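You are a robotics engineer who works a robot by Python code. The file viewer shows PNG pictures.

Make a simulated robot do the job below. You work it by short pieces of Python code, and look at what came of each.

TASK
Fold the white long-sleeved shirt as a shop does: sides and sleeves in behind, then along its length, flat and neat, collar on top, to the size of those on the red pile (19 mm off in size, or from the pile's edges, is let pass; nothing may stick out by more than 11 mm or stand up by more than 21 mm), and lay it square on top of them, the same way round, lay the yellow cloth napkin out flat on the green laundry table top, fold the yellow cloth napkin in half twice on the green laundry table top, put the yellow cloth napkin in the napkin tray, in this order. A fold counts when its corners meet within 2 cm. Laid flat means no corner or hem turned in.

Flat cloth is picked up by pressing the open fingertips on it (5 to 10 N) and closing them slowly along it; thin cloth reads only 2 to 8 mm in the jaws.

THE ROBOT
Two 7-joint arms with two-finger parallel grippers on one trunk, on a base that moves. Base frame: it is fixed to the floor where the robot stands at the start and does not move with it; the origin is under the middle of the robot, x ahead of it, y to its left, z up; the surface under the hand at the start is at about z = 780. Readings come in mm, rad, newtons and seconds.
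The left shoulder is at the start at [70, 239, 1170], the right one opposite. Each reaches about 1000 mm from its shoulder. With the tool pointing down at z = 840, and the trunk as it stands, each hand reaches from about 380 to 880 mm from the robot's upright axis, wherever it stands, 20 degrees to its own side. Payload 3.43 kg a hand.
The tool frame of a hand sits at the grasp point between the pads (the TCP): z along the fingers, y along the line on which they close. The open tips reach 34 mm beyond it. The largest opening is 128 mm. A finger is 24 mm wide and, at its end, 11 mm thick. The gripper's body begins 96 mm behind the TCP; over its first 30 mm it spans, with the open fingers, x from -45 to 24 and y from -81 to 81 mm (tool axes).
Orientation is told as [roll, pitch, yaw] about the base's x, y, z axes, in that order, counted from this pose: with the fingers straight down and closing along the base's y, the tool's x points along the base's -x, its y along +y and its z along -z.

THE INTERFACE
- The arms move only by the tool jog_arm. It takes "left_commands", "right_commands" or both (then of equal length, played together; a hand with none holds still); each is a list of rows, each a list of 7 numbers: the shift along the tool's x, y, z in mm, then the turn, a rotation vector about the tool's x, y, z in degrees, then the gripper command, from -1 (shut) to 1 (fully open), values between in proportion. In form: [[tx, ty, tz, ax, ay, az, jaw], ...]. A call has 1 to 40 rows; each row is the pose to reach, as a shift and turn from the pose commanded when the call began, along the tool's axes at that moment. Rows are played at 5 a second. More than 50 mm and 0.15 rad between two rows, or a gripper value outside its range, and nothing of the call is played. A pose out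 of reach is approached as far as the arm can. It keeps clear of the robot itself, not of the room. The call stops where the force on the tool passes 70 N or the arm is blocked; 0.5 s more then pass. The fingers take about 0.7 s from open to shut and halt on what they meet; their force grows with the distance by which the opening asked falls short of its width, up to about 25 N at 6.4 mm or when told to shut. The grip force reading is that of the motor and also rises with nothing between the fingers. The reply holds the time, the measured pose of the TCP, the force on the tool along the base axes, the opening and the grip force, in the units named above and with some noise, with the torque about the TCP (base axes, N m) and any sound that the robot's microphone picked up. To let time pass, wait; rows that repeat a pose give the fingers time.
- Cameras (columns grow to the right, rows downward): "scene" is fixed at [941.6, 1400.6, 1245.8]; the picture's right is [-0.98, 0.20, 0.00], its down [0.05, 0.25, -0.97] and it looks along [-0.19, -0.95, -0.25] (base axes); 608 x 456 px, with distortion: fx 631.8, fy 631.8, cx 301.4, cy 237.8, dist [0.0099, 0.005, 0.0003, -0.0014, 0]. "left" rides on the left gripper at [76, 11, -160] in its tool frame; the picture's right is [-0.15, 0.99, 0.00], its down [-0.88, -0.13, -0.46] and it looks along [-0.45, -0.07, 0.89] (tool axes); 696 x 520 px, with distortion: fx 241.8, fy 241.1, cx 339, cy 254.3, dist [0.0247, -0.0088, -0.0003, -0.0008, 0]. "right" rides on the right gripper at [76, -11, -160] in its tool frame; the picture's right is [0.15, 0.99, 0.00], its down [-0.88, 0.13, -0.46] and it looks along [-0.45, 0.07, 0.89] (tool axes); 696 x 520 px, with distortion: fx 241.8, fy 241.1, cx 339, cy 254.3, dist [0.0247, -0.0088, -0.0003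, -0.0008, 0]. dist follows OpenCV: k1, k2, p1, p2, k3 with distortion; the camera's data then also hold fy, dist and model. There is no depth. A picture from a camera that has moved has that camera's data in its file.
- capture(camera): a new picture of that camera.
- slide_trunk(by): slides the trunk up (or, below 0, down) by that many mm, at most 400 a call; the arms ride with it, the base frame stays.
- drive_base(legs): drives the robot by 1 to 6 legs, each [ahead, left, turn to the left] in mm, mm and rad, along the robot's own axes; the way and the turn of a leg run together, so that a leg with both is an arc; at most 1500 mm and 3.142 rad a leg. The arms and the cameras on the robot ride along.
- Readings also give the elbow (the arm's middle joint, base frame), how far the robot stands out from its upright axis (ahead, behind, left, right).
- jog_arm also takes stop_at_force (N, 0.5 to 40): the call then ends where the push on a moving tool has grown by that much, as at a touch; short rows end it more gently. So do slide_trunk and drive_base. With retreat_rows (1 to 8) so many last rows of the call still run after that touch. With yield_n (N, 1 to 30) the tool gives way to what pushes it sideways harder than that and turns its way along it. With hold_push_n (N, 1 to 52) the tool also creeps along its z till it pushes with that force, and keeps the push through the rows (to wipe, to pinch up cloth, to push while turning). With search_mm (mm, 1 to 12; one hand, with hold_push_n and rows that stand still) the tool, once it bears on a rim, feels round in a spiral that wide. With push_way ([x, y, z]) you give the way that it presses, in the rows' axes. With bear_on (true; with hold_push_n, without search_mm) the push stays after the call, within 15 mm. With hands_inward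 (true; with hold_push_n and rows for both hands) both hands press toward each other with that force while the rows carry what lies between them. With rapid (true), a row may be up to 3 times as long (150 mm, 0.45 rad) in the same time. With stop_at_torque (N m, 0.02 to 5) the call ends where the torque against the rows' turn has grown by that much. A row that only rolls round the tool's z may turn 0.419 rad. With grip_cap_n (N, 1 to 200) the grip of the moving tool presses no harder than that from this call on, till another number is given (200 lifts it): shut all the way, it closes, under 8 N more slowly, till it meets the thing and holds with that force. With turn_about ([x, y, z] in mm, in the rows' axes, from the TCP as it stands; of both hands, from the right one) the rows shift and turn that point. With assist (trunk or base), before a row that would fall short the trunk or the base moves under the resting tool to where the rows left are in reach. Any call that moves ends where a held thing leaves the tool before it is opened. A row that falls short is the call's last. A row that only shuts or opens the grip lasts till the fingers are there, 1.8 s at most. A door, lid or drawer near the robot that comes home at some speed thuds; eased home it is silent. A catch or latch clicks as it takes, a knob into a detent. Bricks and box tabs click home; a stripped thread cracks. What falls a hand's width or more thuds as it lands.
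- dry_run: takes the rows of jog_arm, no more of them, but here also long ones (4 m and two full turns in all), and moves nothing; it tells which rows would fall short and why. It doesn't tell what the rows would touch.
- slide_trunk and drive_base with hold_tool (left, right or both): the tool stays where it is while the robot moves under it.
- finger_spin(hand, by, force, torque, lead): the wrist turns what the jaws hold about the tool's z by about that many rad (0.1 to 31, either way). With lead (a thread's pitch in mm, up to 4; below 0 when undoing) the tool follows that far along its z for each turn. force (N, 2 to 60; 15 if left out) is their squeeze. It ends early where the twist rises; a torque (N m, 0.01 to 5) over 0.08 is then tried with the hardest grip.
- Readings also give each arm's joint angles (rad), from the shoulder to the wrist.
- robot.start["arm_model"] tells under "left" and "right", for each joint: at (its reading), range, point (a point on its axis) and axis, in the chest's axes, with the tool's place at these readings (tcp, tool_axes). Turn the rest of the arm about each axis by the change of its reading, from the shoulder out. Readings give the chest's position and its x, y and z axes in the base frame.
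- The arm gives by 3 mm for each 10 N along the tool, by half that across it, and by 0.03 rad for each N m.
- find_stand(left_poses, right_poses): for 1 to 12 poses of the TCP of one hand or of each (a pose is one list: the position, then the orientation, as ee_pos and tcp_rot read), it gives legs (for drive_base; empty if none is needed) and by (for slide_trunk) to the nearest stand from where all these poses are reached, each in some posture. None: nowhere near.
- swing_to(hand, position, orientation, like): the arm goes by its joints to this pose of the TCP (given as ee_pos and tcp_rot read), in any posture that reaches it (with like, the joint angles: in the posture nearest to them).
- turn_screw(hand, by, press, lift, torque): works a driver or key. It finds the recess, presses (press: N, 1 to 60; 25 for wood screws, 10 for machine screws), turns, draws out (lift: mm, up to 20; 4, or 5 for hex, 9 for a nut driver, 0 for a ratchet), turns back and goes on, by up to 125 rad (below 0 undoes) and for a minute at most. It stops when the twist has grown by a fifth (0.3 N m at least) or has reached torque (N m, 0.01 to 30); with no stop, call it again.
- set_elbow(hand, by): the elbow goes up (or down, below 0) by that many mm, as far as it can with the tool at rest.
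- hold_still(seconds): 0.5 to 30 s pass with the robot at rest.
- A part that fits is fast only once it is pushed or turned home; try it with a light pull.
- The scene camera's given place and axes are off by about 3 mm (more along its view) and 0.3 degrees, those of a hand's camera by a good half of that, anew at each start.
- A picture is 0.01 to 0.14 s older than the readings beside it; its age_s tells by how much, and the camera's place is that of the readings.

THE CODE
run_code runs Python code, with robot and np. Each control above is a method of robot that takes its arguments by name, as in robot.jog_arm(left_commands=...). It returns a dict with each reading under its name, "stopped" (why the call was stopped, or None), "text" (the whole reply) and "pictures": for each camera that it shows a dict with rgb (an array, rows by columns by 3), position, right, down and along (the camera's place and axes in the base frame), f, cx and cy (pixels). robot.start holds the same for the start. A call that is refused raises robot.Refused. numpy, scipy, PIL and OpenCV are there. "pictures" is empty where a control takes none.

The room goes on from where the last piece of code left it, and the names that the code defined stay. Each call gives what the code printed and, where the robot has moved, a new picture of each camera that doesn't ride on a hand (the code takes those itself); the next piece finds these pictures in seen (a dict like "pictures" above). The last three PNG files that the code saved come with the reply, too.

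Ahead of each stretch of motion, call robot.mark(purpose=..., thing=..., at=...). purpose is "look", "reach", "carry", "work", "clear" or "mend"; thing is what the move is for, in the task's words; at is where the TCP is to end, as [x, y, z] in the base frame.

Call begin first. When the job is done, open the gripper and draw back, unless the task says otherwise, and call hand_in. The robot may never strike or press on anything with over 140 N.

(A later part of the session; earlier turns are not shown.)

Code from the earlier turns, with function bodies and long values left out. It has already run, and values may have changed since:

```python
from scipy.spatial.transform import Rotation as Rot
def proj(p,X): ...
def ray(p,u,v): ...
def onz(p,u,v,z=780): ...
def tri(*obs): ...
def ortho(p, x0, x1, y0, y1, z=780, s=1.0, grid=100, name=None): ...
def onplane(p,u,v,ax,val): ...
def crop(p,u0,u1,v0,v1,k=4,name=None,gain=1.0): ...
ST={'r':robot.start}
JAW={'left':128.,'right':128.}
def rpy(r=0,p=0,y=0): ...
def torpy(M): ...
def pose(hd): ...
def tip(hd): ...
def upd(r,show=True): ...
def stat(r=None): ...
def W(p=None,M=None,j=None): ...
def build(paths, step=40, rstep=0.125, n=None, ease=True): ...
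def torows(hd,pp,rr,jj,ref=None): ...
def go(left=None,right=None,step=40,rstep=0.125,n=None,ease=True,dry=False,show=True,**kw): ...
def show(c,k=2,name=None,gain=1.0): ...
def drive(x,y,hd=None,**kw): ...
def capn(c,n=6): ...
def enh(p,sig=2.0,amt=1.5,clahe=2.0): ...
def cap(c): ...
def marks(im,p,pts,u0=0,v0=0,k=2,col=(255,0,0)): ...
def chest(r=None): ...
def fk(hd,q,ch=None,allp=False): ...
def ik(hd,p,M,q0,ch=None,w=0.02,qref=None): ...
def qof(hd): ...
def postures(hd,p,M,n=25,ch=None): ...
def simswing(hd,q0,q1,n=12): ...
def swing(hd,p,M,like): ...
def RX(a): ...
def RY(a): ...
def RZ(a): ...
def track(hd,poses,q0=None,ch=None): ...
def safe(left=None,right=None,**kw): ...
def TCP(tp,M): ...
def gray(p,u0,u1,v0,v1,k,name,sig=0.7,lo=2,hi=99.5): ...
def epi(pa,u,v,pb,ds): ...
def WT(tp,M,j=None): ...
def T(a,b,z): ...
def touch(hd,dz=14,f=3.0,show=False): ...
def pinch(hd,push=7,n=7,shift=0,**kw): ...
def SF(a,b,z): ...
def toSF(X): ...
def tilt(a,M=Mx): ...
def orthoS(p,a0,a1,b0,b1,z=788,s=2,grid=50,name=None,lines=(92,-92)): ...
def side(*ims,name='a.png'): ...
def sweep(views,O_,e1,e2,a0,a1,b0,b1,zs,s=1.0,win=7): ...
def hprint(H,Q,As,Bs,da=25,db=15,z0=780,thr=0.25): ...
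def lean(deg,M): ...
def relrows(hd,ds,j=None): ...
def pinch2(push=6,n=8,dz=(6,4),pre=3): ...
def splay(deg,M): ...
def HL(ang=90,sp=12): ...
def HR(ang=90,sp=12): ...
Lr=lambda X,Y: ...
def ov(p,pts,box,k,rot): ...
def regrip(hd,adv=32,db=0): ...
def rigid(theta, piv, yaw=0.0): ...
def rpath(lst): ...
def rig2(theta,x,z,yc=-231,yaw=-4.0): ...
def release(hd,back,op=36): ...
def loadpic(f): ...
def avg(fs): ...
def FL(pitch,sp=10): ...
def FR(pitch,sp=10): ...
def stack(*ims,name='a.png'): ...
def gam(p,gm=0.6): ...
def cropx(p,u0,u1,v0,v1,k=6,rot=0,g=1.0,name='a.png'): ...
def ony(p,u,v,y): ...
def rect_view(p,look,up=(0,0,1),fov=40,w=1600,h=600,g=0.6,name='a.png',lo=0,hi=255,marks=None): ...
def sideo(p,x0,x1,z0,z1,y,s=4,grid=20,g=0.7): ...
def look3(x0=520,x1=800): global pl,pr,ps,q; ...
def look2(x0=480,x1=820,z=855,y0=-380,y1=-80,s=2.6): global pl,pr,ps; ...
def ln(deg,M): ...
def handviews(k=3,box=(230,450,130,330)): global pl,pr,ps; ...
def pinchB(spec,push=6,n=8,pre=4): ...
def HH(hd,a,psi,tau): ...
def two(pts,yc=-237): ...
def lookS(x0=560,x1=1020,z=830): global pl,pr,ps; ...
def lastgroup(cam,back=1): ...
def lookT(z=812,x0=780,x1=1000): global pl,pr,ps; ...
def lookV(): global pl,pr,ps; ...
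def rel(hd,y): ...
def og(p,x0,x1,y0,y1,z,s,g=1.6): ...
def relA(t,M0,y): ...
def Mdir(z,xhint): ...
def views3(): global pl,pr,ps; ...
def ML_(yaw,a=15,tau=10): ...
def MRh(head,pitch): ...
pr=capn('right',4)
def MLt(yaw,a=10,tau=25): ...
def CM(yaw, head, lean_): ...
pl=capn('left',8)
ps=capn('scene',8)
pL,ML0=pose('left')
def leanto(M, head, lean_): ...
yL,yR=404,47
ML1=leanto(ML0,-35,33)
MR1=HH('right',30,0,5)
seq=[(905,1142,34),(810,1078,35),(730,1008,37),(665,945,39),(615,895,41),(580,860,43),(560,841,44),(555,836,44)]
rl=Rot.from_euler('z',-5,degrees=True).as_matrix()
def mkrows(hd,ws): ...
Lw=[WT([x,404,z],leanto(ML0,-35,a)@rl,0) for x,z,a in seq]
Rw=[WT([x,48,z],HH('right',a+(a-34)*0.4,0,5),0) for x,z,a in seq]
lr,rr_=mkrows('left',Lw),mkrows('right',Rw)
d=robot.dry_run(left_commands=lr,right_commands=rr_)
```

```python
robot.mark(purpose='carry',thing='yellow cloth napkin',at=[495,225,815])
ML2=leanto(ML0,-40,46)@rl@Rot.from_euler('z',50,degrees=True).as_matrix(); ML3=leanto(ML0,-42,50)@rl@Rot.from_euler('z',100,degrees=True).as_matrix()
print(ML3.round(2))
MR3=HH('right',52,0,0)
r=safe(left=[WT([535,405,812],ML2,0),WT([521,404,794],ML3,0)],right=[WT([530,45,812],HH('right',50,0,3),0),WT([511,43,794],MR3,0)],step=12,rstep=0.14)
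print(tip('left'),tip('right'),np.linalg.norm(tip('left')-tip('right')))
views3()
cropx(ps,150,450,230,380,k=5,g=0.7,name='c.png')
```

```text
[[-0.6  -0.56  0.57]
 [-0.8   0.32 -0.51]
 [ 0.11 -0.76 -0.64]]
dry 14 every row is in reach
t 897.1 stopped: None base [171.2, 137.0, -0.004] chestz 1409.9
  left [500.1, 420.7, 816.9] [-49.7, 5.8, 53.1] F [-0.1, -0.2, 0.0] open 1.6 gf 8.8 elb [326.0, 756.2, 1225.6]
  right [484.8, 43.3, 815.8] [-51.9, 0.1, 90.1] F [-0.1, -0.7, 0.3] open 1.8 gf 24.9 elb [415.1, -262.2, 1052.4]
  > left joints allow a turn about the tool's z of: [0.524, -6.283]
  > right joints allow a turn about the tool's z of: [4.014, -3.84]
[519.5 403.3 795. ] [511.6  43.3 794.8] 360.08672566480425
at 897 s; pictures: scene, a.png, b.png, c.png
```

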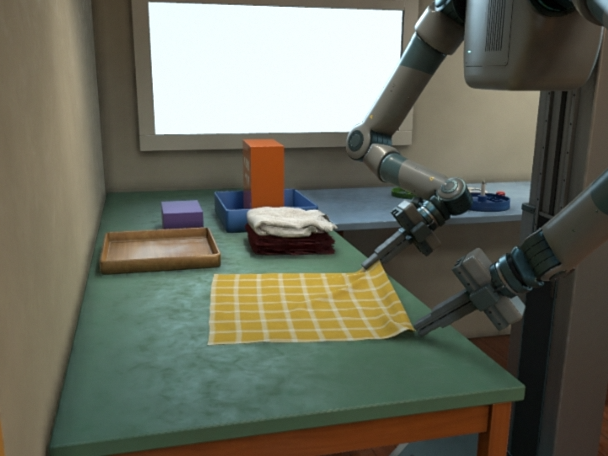

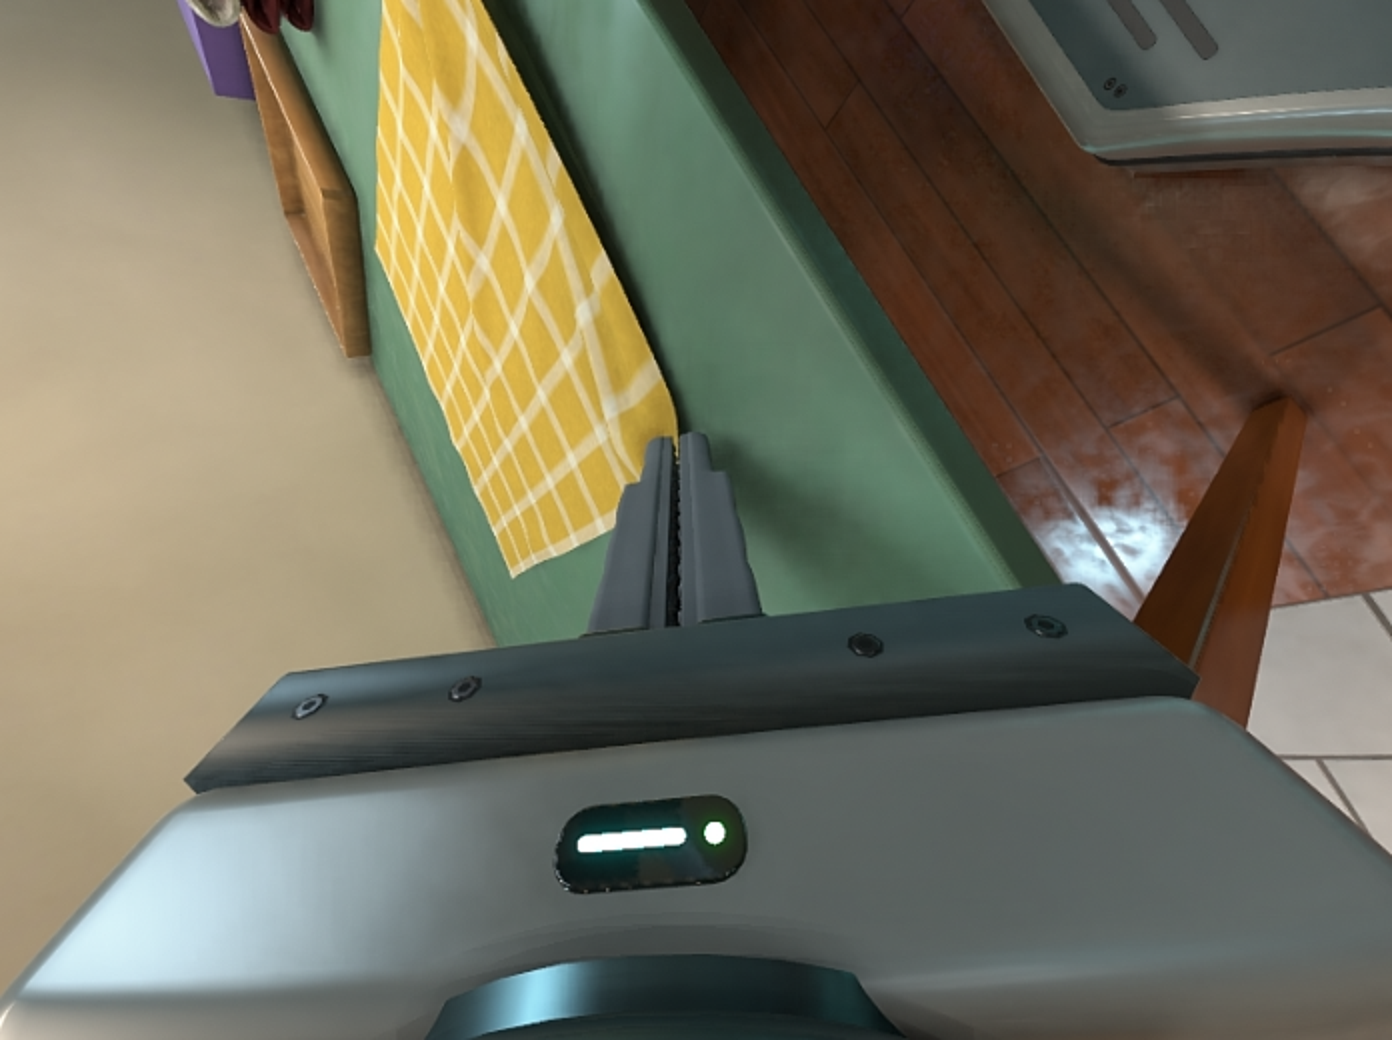

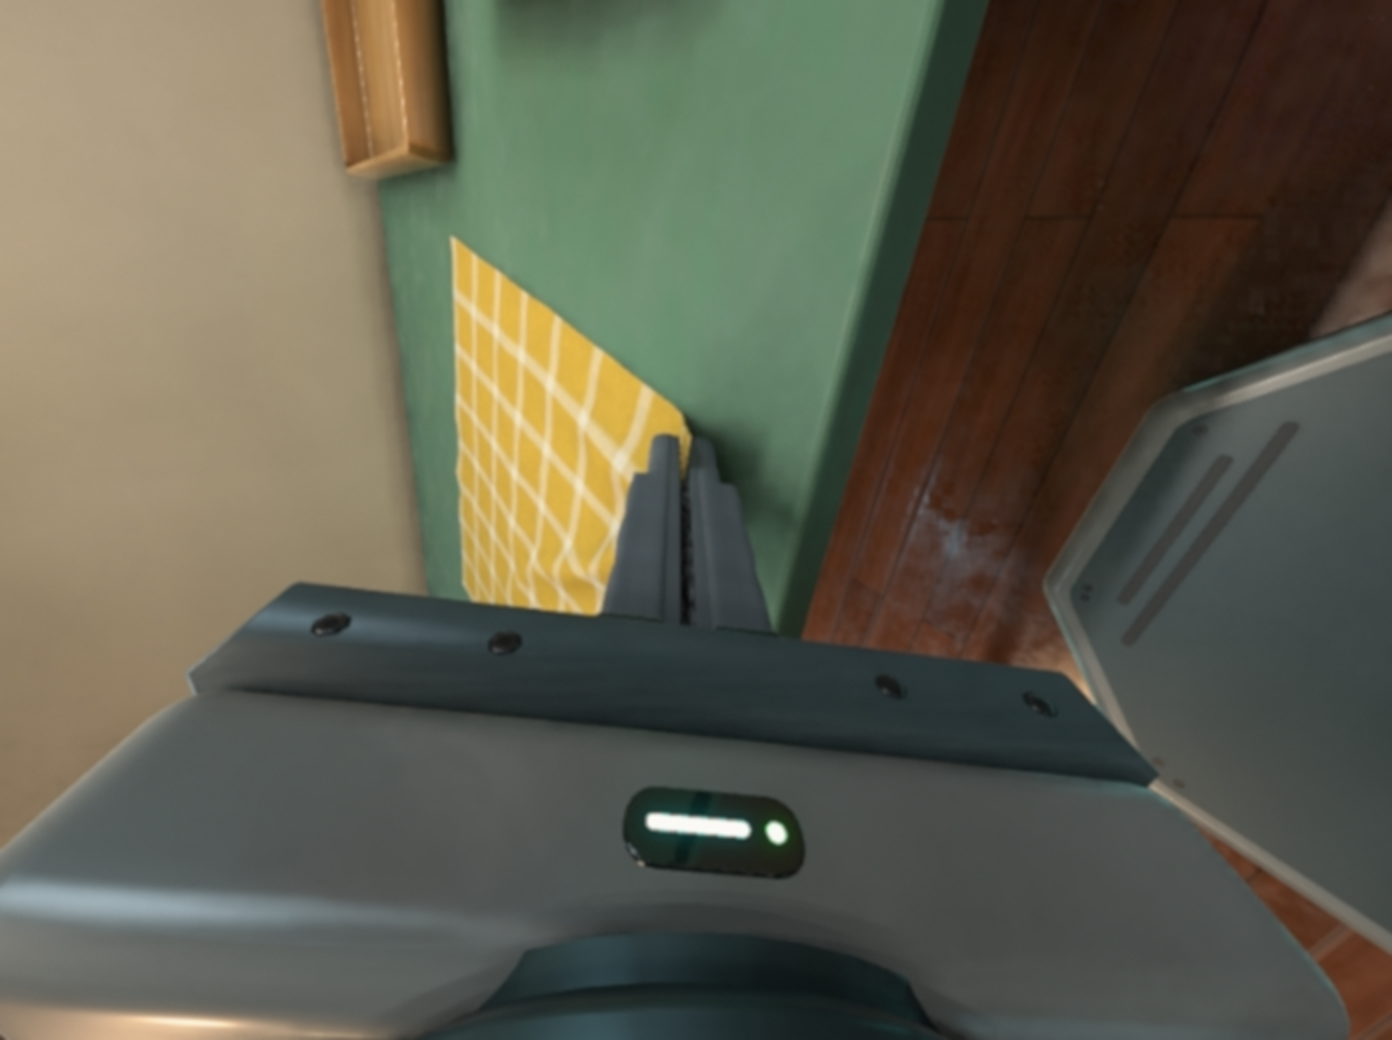

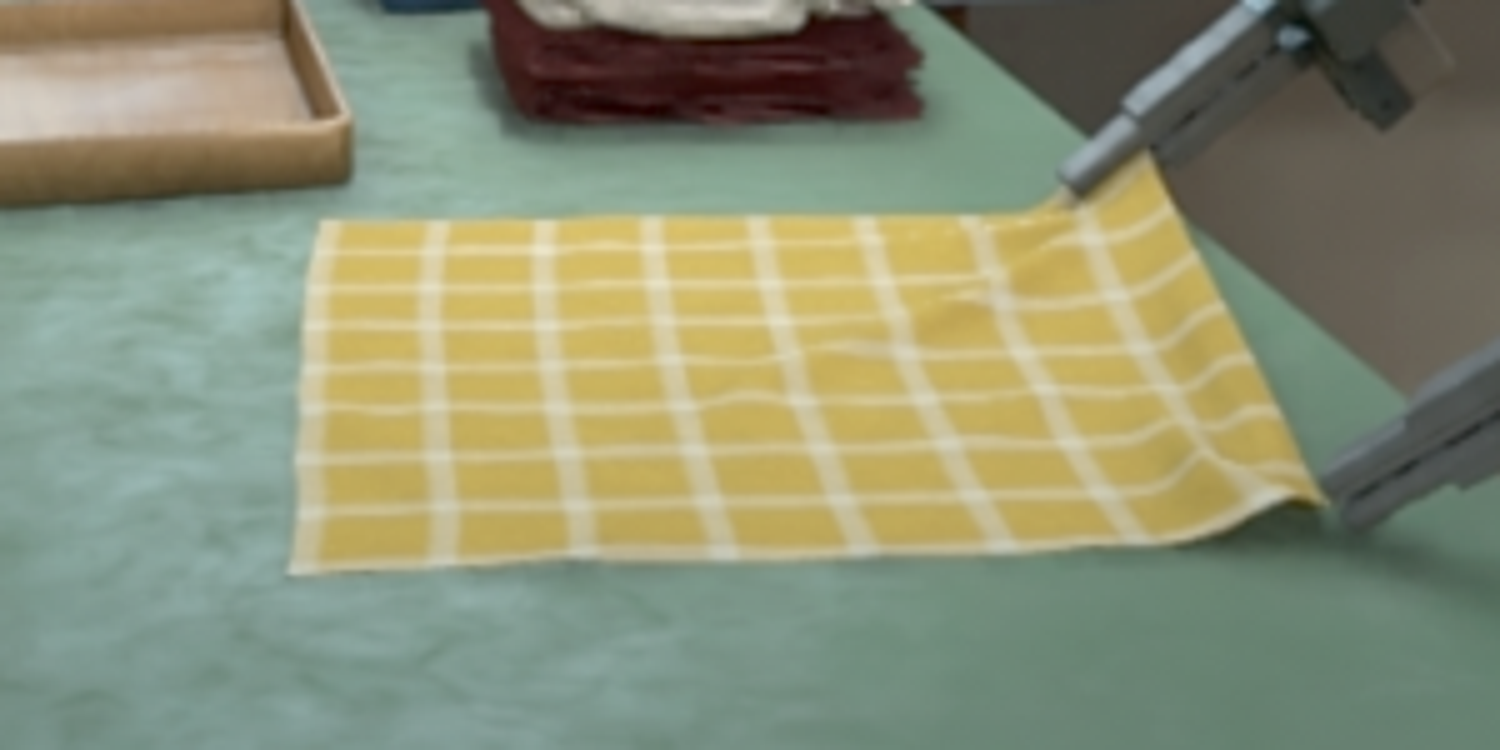

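```python
def relrows2(hd,back,op,N=6,rise=6):
    p,M=pose(hd); up=M[:,1]*np.sign(M[2,1]); o=ST['r'][hd+'_opening']; s=(op-o)/2
    bk=-M[:,2].copy(); bk[2]=0; bk/=np.linalg.norm(bk)
    ds=[up*s*0.5,up*s]+[up*s+bk*back*t+np.array([0,0,rise])*t*t for t in np.linspace(0,1,N+1)[1:]]
    rows=relrows(hd,ds,op); rows[0][6]=(o+s)/64-1; return rows
robot.mark(purpose='clear',thing='yellow cloth napkin',at=[455,235,830])
lr,rr_=relrows2('left',35,20,N=4),relrows2('right',50,20,N=4)
d=robot.dry_run(left_commands=lr,right_commands=rr_); print(d['text'])
if 'every row' in d['text']:
    upd(robot.jog_arm(left_commands=lr,right_commands=rr_)); JAW['left']=JAW['right']=20.
views3()
cropx(ps,150,450,230,380,k=5,g=0.7,name='c.png')
```

```text
every row is in reach
t 898.9 stopped: None base [171.2, 137.0, -0.004] chestz 1409.9
  left [480.2, 442.5, 828.1] [-49.7, 6.0, 53.1] F [-0.1, -0.4, -0.3] open 19.5 gf 0.0 elb [305.9, 767.7, 1246.2]
  right [438.7, 46.1, 829.5] [-51.8, 0.0, 90.0] F [-0.8, -0.8, -0.1] open 19.9 gf 0.1 elb [353.4, -275.7, 1031.2]
  > left joints allow a turn about the tool's z of: [0.524, -6.283]
  > right joints allow a turn about the tool's z of: [3.665, -3.665]
at 899 s; pictures: scene, a.png, b.png, c.png
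```

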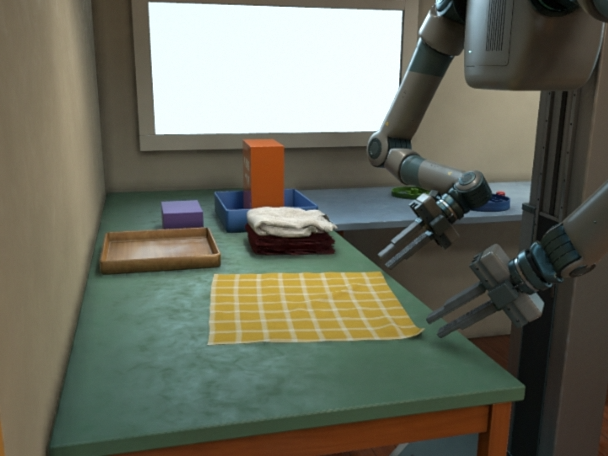

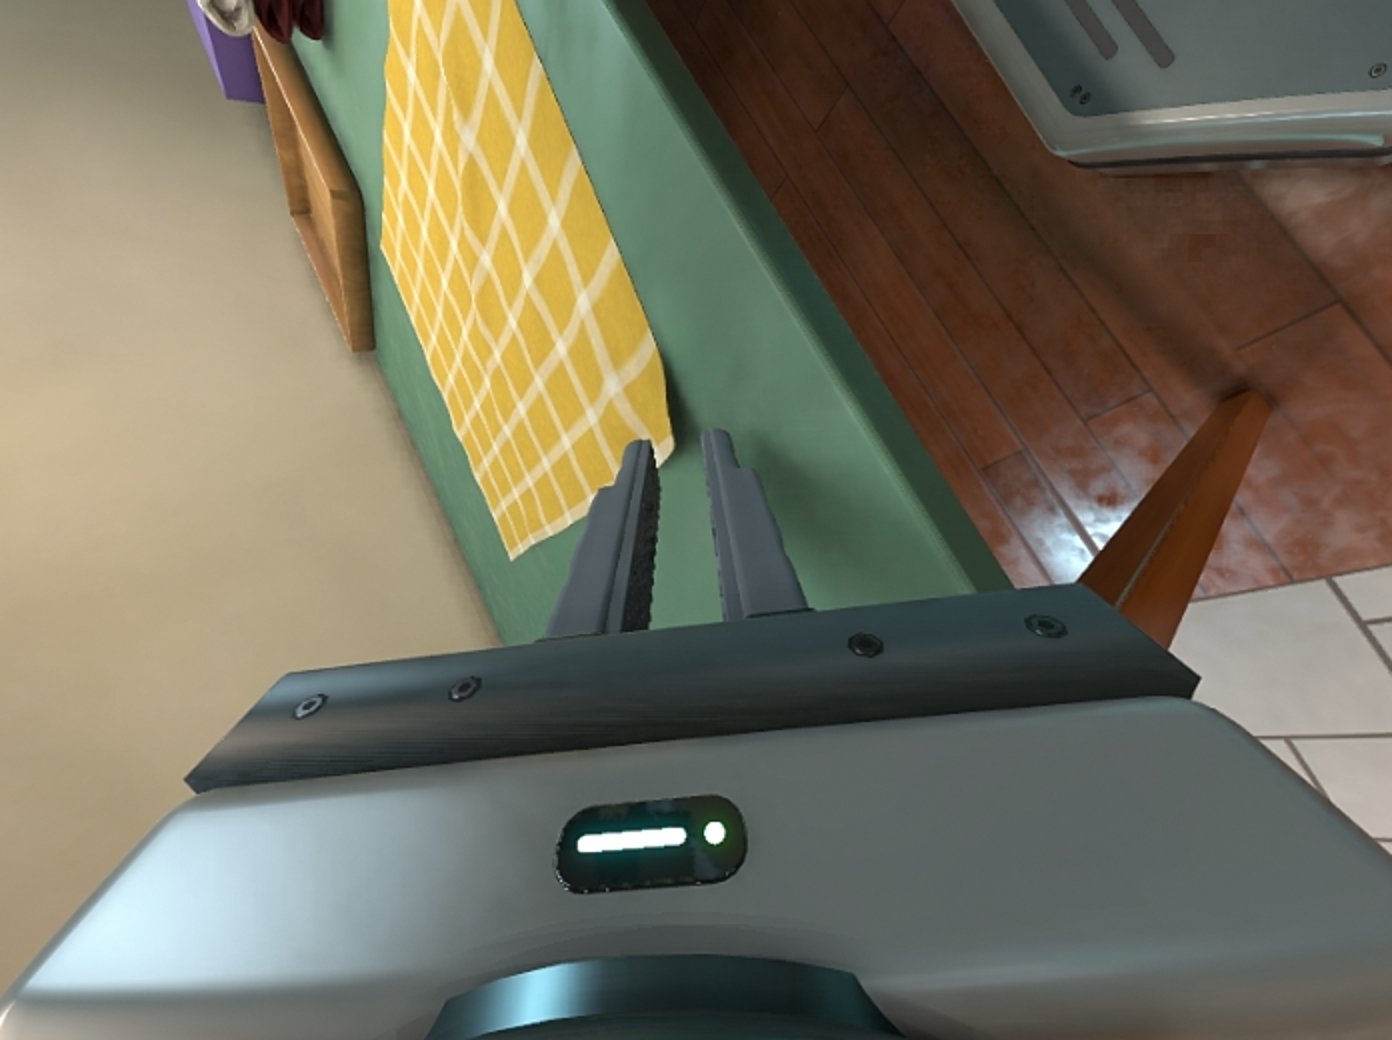

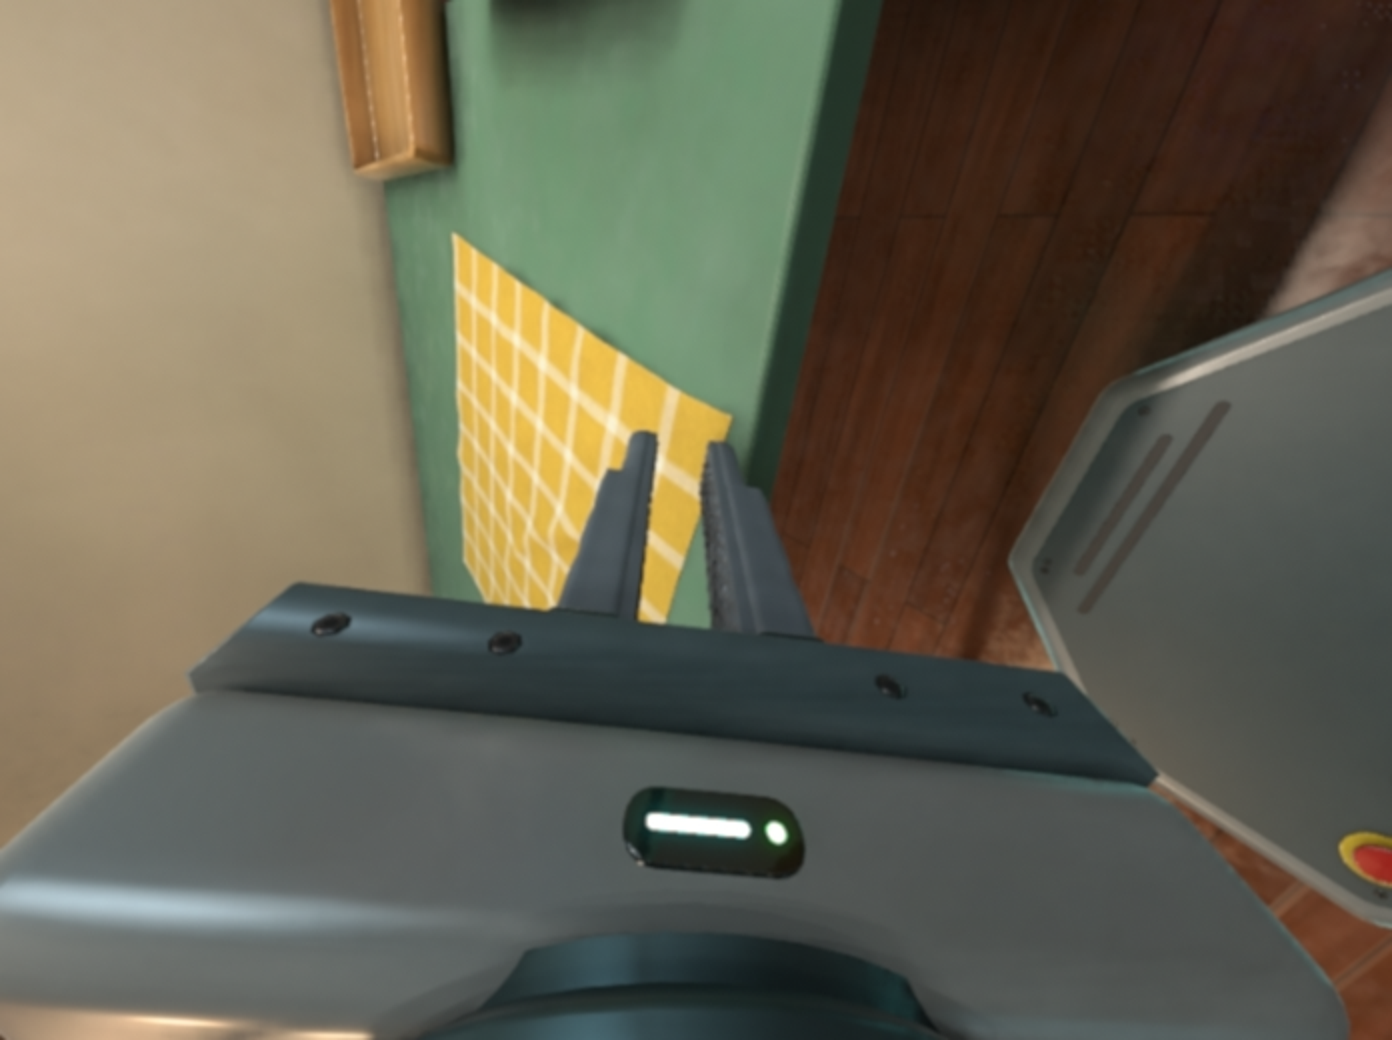

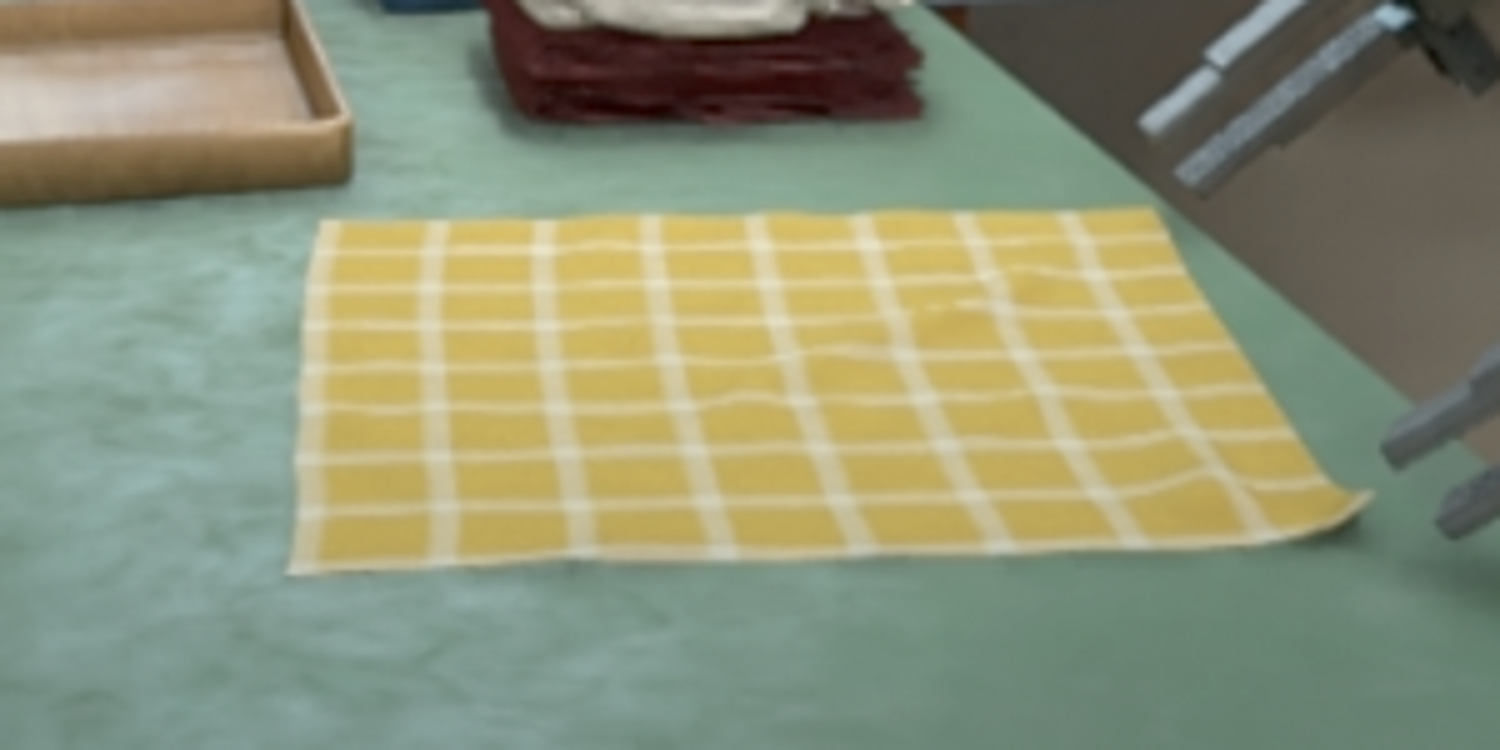

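```python
print(tri((pl,337,225),(ps,150+1372/5,230+492/5)))
robot.mark(purpose='work',thing='yellow cloth napkin',at=[518,398,818])
L=[WT([505,415,835],CM(85,-40,28),8),WT([519,397,812],CM(130,-40,4),0)]
Rr=[WT([500,45,850],HH('right',38,0,0),30),WT([560,40,900],HH('right',22,0,0),60)]
r=safe(left=L,right=Rr,step=25)
print(tip('left'))
views3()
side(og(pl,470,590,340,460,785,6,g=1),og(pr,470,590,-40,80,781,6,g=1),name='a.png')
cropx(ps,350,470,280,360,k=9,g=0.7,name='c.png')
```

```text
(array([511.6, 415. , 801.8]), [array([-3. , -0.3]), array([0.8, 1.4])])
dry 14 every row is in reach
t 902.7 stopped: None base [171.2, 137.0, -0.004] chestz 1409.8
  left [517.4, 398.0, 846.5] [-0.7, 3.9, 130.0] F [0.2, -0.7, -0.4] open 0.0 gf 19.9 elb [458.8, 707.2, 1236.7]
  right [548.0, 38.6, 932.5] [-22.2, -0.2, 90.1] F [-0.2, 0.0, -0.6] open 60.0 gf 0.1 elb [463.5, -295.6, 1098.7]
  > left joints allow a turn about the tool's z of: [0.873, -6.283]
  > right joints allow a turn about the tool's z of: [3.491, -4.014]
[519.2 396.5 812.6]
at 903 s; pictures: scene, b.png, a.png, c.png
```

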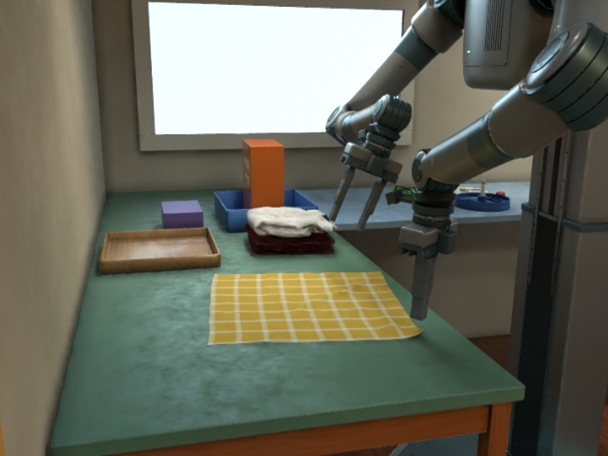

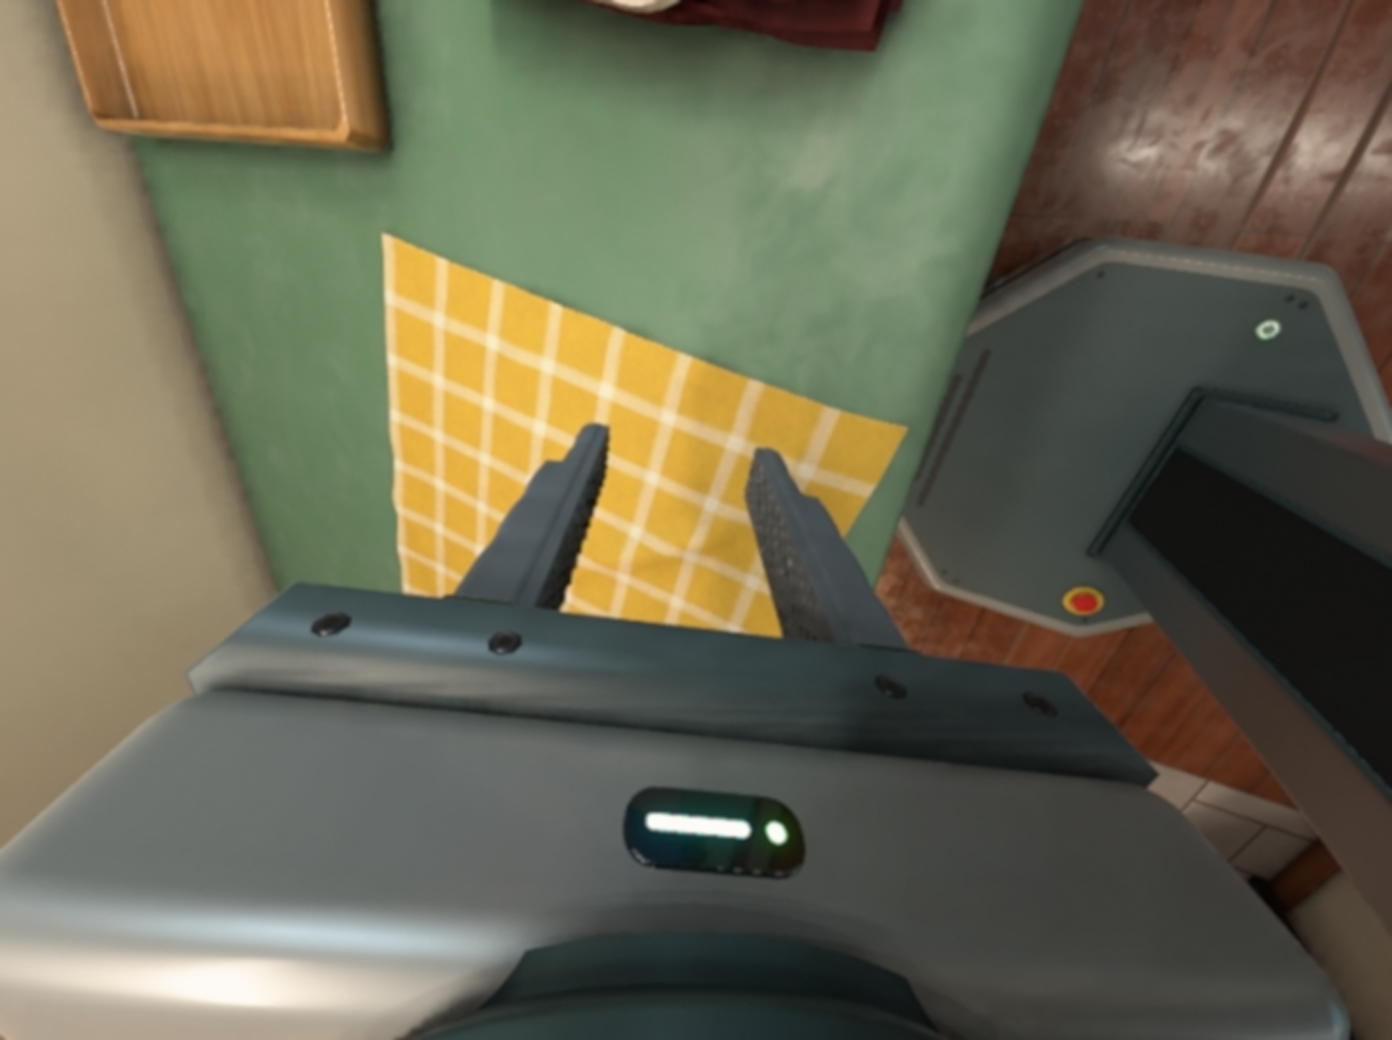

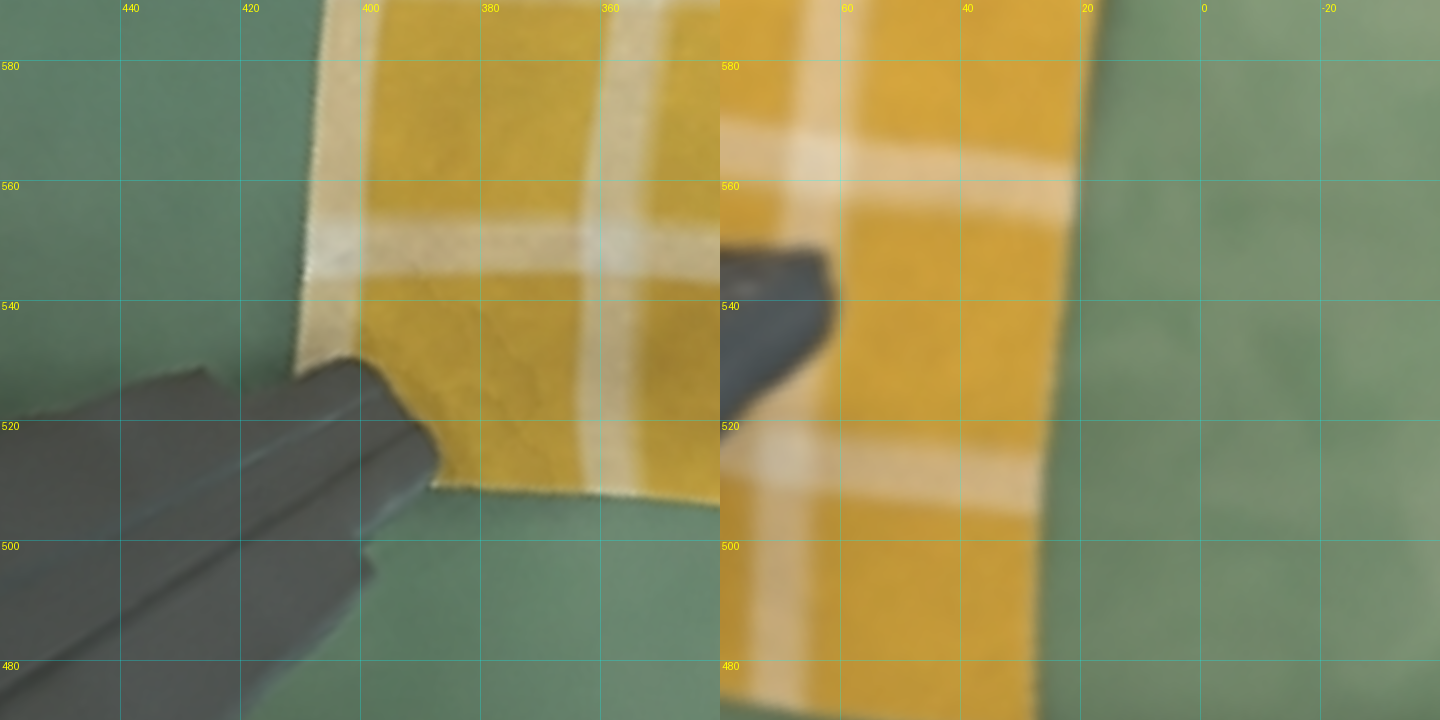

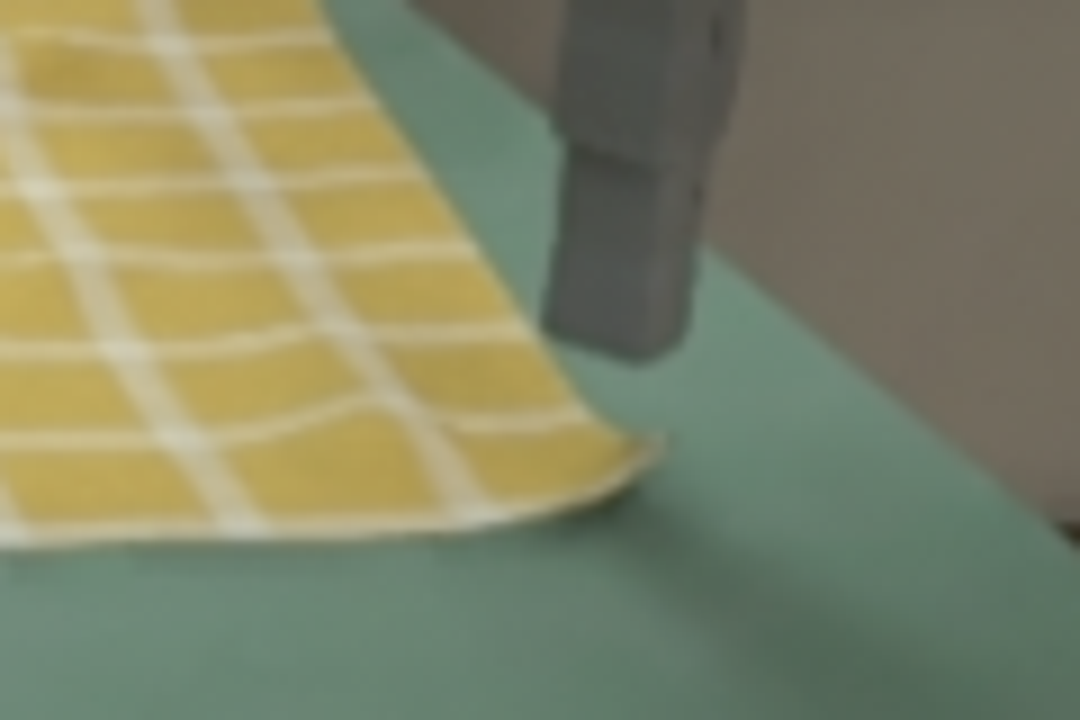

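```python
robot.mark(purpose='work',thing='yellow cloth napkin',at=[513,404,817])
rows=relrows('left',[[-1,2,-8],[-3,4,-15],[-4,6,-21],[-5,7,-26],[-5,7,-29],[-5,7,-32]],0)
r=upd(robot.jog_arm(left_commands=rows,stop_at_force=5)); print(tip('left'))
upd(robot.hold_still(seconds=1.0),False)
robot.mark(purpose='reach',thing='yellow cloth napkin',at=[800,200,960])
tl=tip('left')
L=[WT([tl[0],tl[1],815],CM(132,-40,4),0),WT([600,395,890],CM(185,0,5),40),WT([760,385,925],CM(250,0,4),80)]
Rr=[WT([590,36,905],HH('right',20,0,0),64),WT([660,30,915],HH('right',12,0,0),72),WT([740,25,925],HH('right',4,0,0),80)]
r=safe(left=L,right=Rr,step=35,rstep=0.14)
views3()
side(og(pl,440,920,-40,460,781,2,g=1),og(pr,440,920,-40,460,781,2,g=1),name='a.png')
cropx(ps,170,450,250,370,k=5,g=0.7,name='c.png')
```

```text
t 905.0 stopped: stopped in row 6 (left hand): the force on the tool changed by as much as was asked; the commanded pose now lies on the row's line, as far along as the tool got base [171.2, 137.0, -0.004] chestz 1409.7
  left [511.9, 403.8, 816.1] [-0.7, 3.9, 129.9] F [-0.2, -0.3, 0.4] open 0.0 gf 18.9 elb [452.6, 700.3, 1223.3]
  right [548.0, 38.7, 932.3] [-22.2, -0.2, 90.1] F [-0.1, -0.1, 0.5] open 60.0 gf 0.0 elb [463.5, -295.6, 1098.7]
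  > left joints allow a turn about the tool's z of: [0.873, -6.283]
  > stopped in row 6 (left hand): the force on the tool changed by as much as was asked; the commanded pose now lies on the row's line, as far along as the tool got
[513.7 402.3 782.2]
dry 17 every row is in reach
t 910.3 stopped: None base [171.2, 137.0, -0.004] chestz 1409.8
  left [758.7, 383.1, 958.8] [3.7, 1.2, -110.1] F [0.0, 0.3, 0.0] open 80.1 gf 0.1 elb [527.6, 647.0, 1237.2]
  right [735.2, 24.6, 958.2] [-4.1, 0.1, 90.2] F [0.2, 0.2, 0.0] open 79.8 gf 0.0 elb [556.7, -275.7, 1175.7]
  > left joints allow a turn about the tool's z of: [2.094, -4.363]
  > right joints allow a turn about the tool's z of: [3.84, -2.793]
at 910 s; pictures: scene, b.png, a.png, c.png
```

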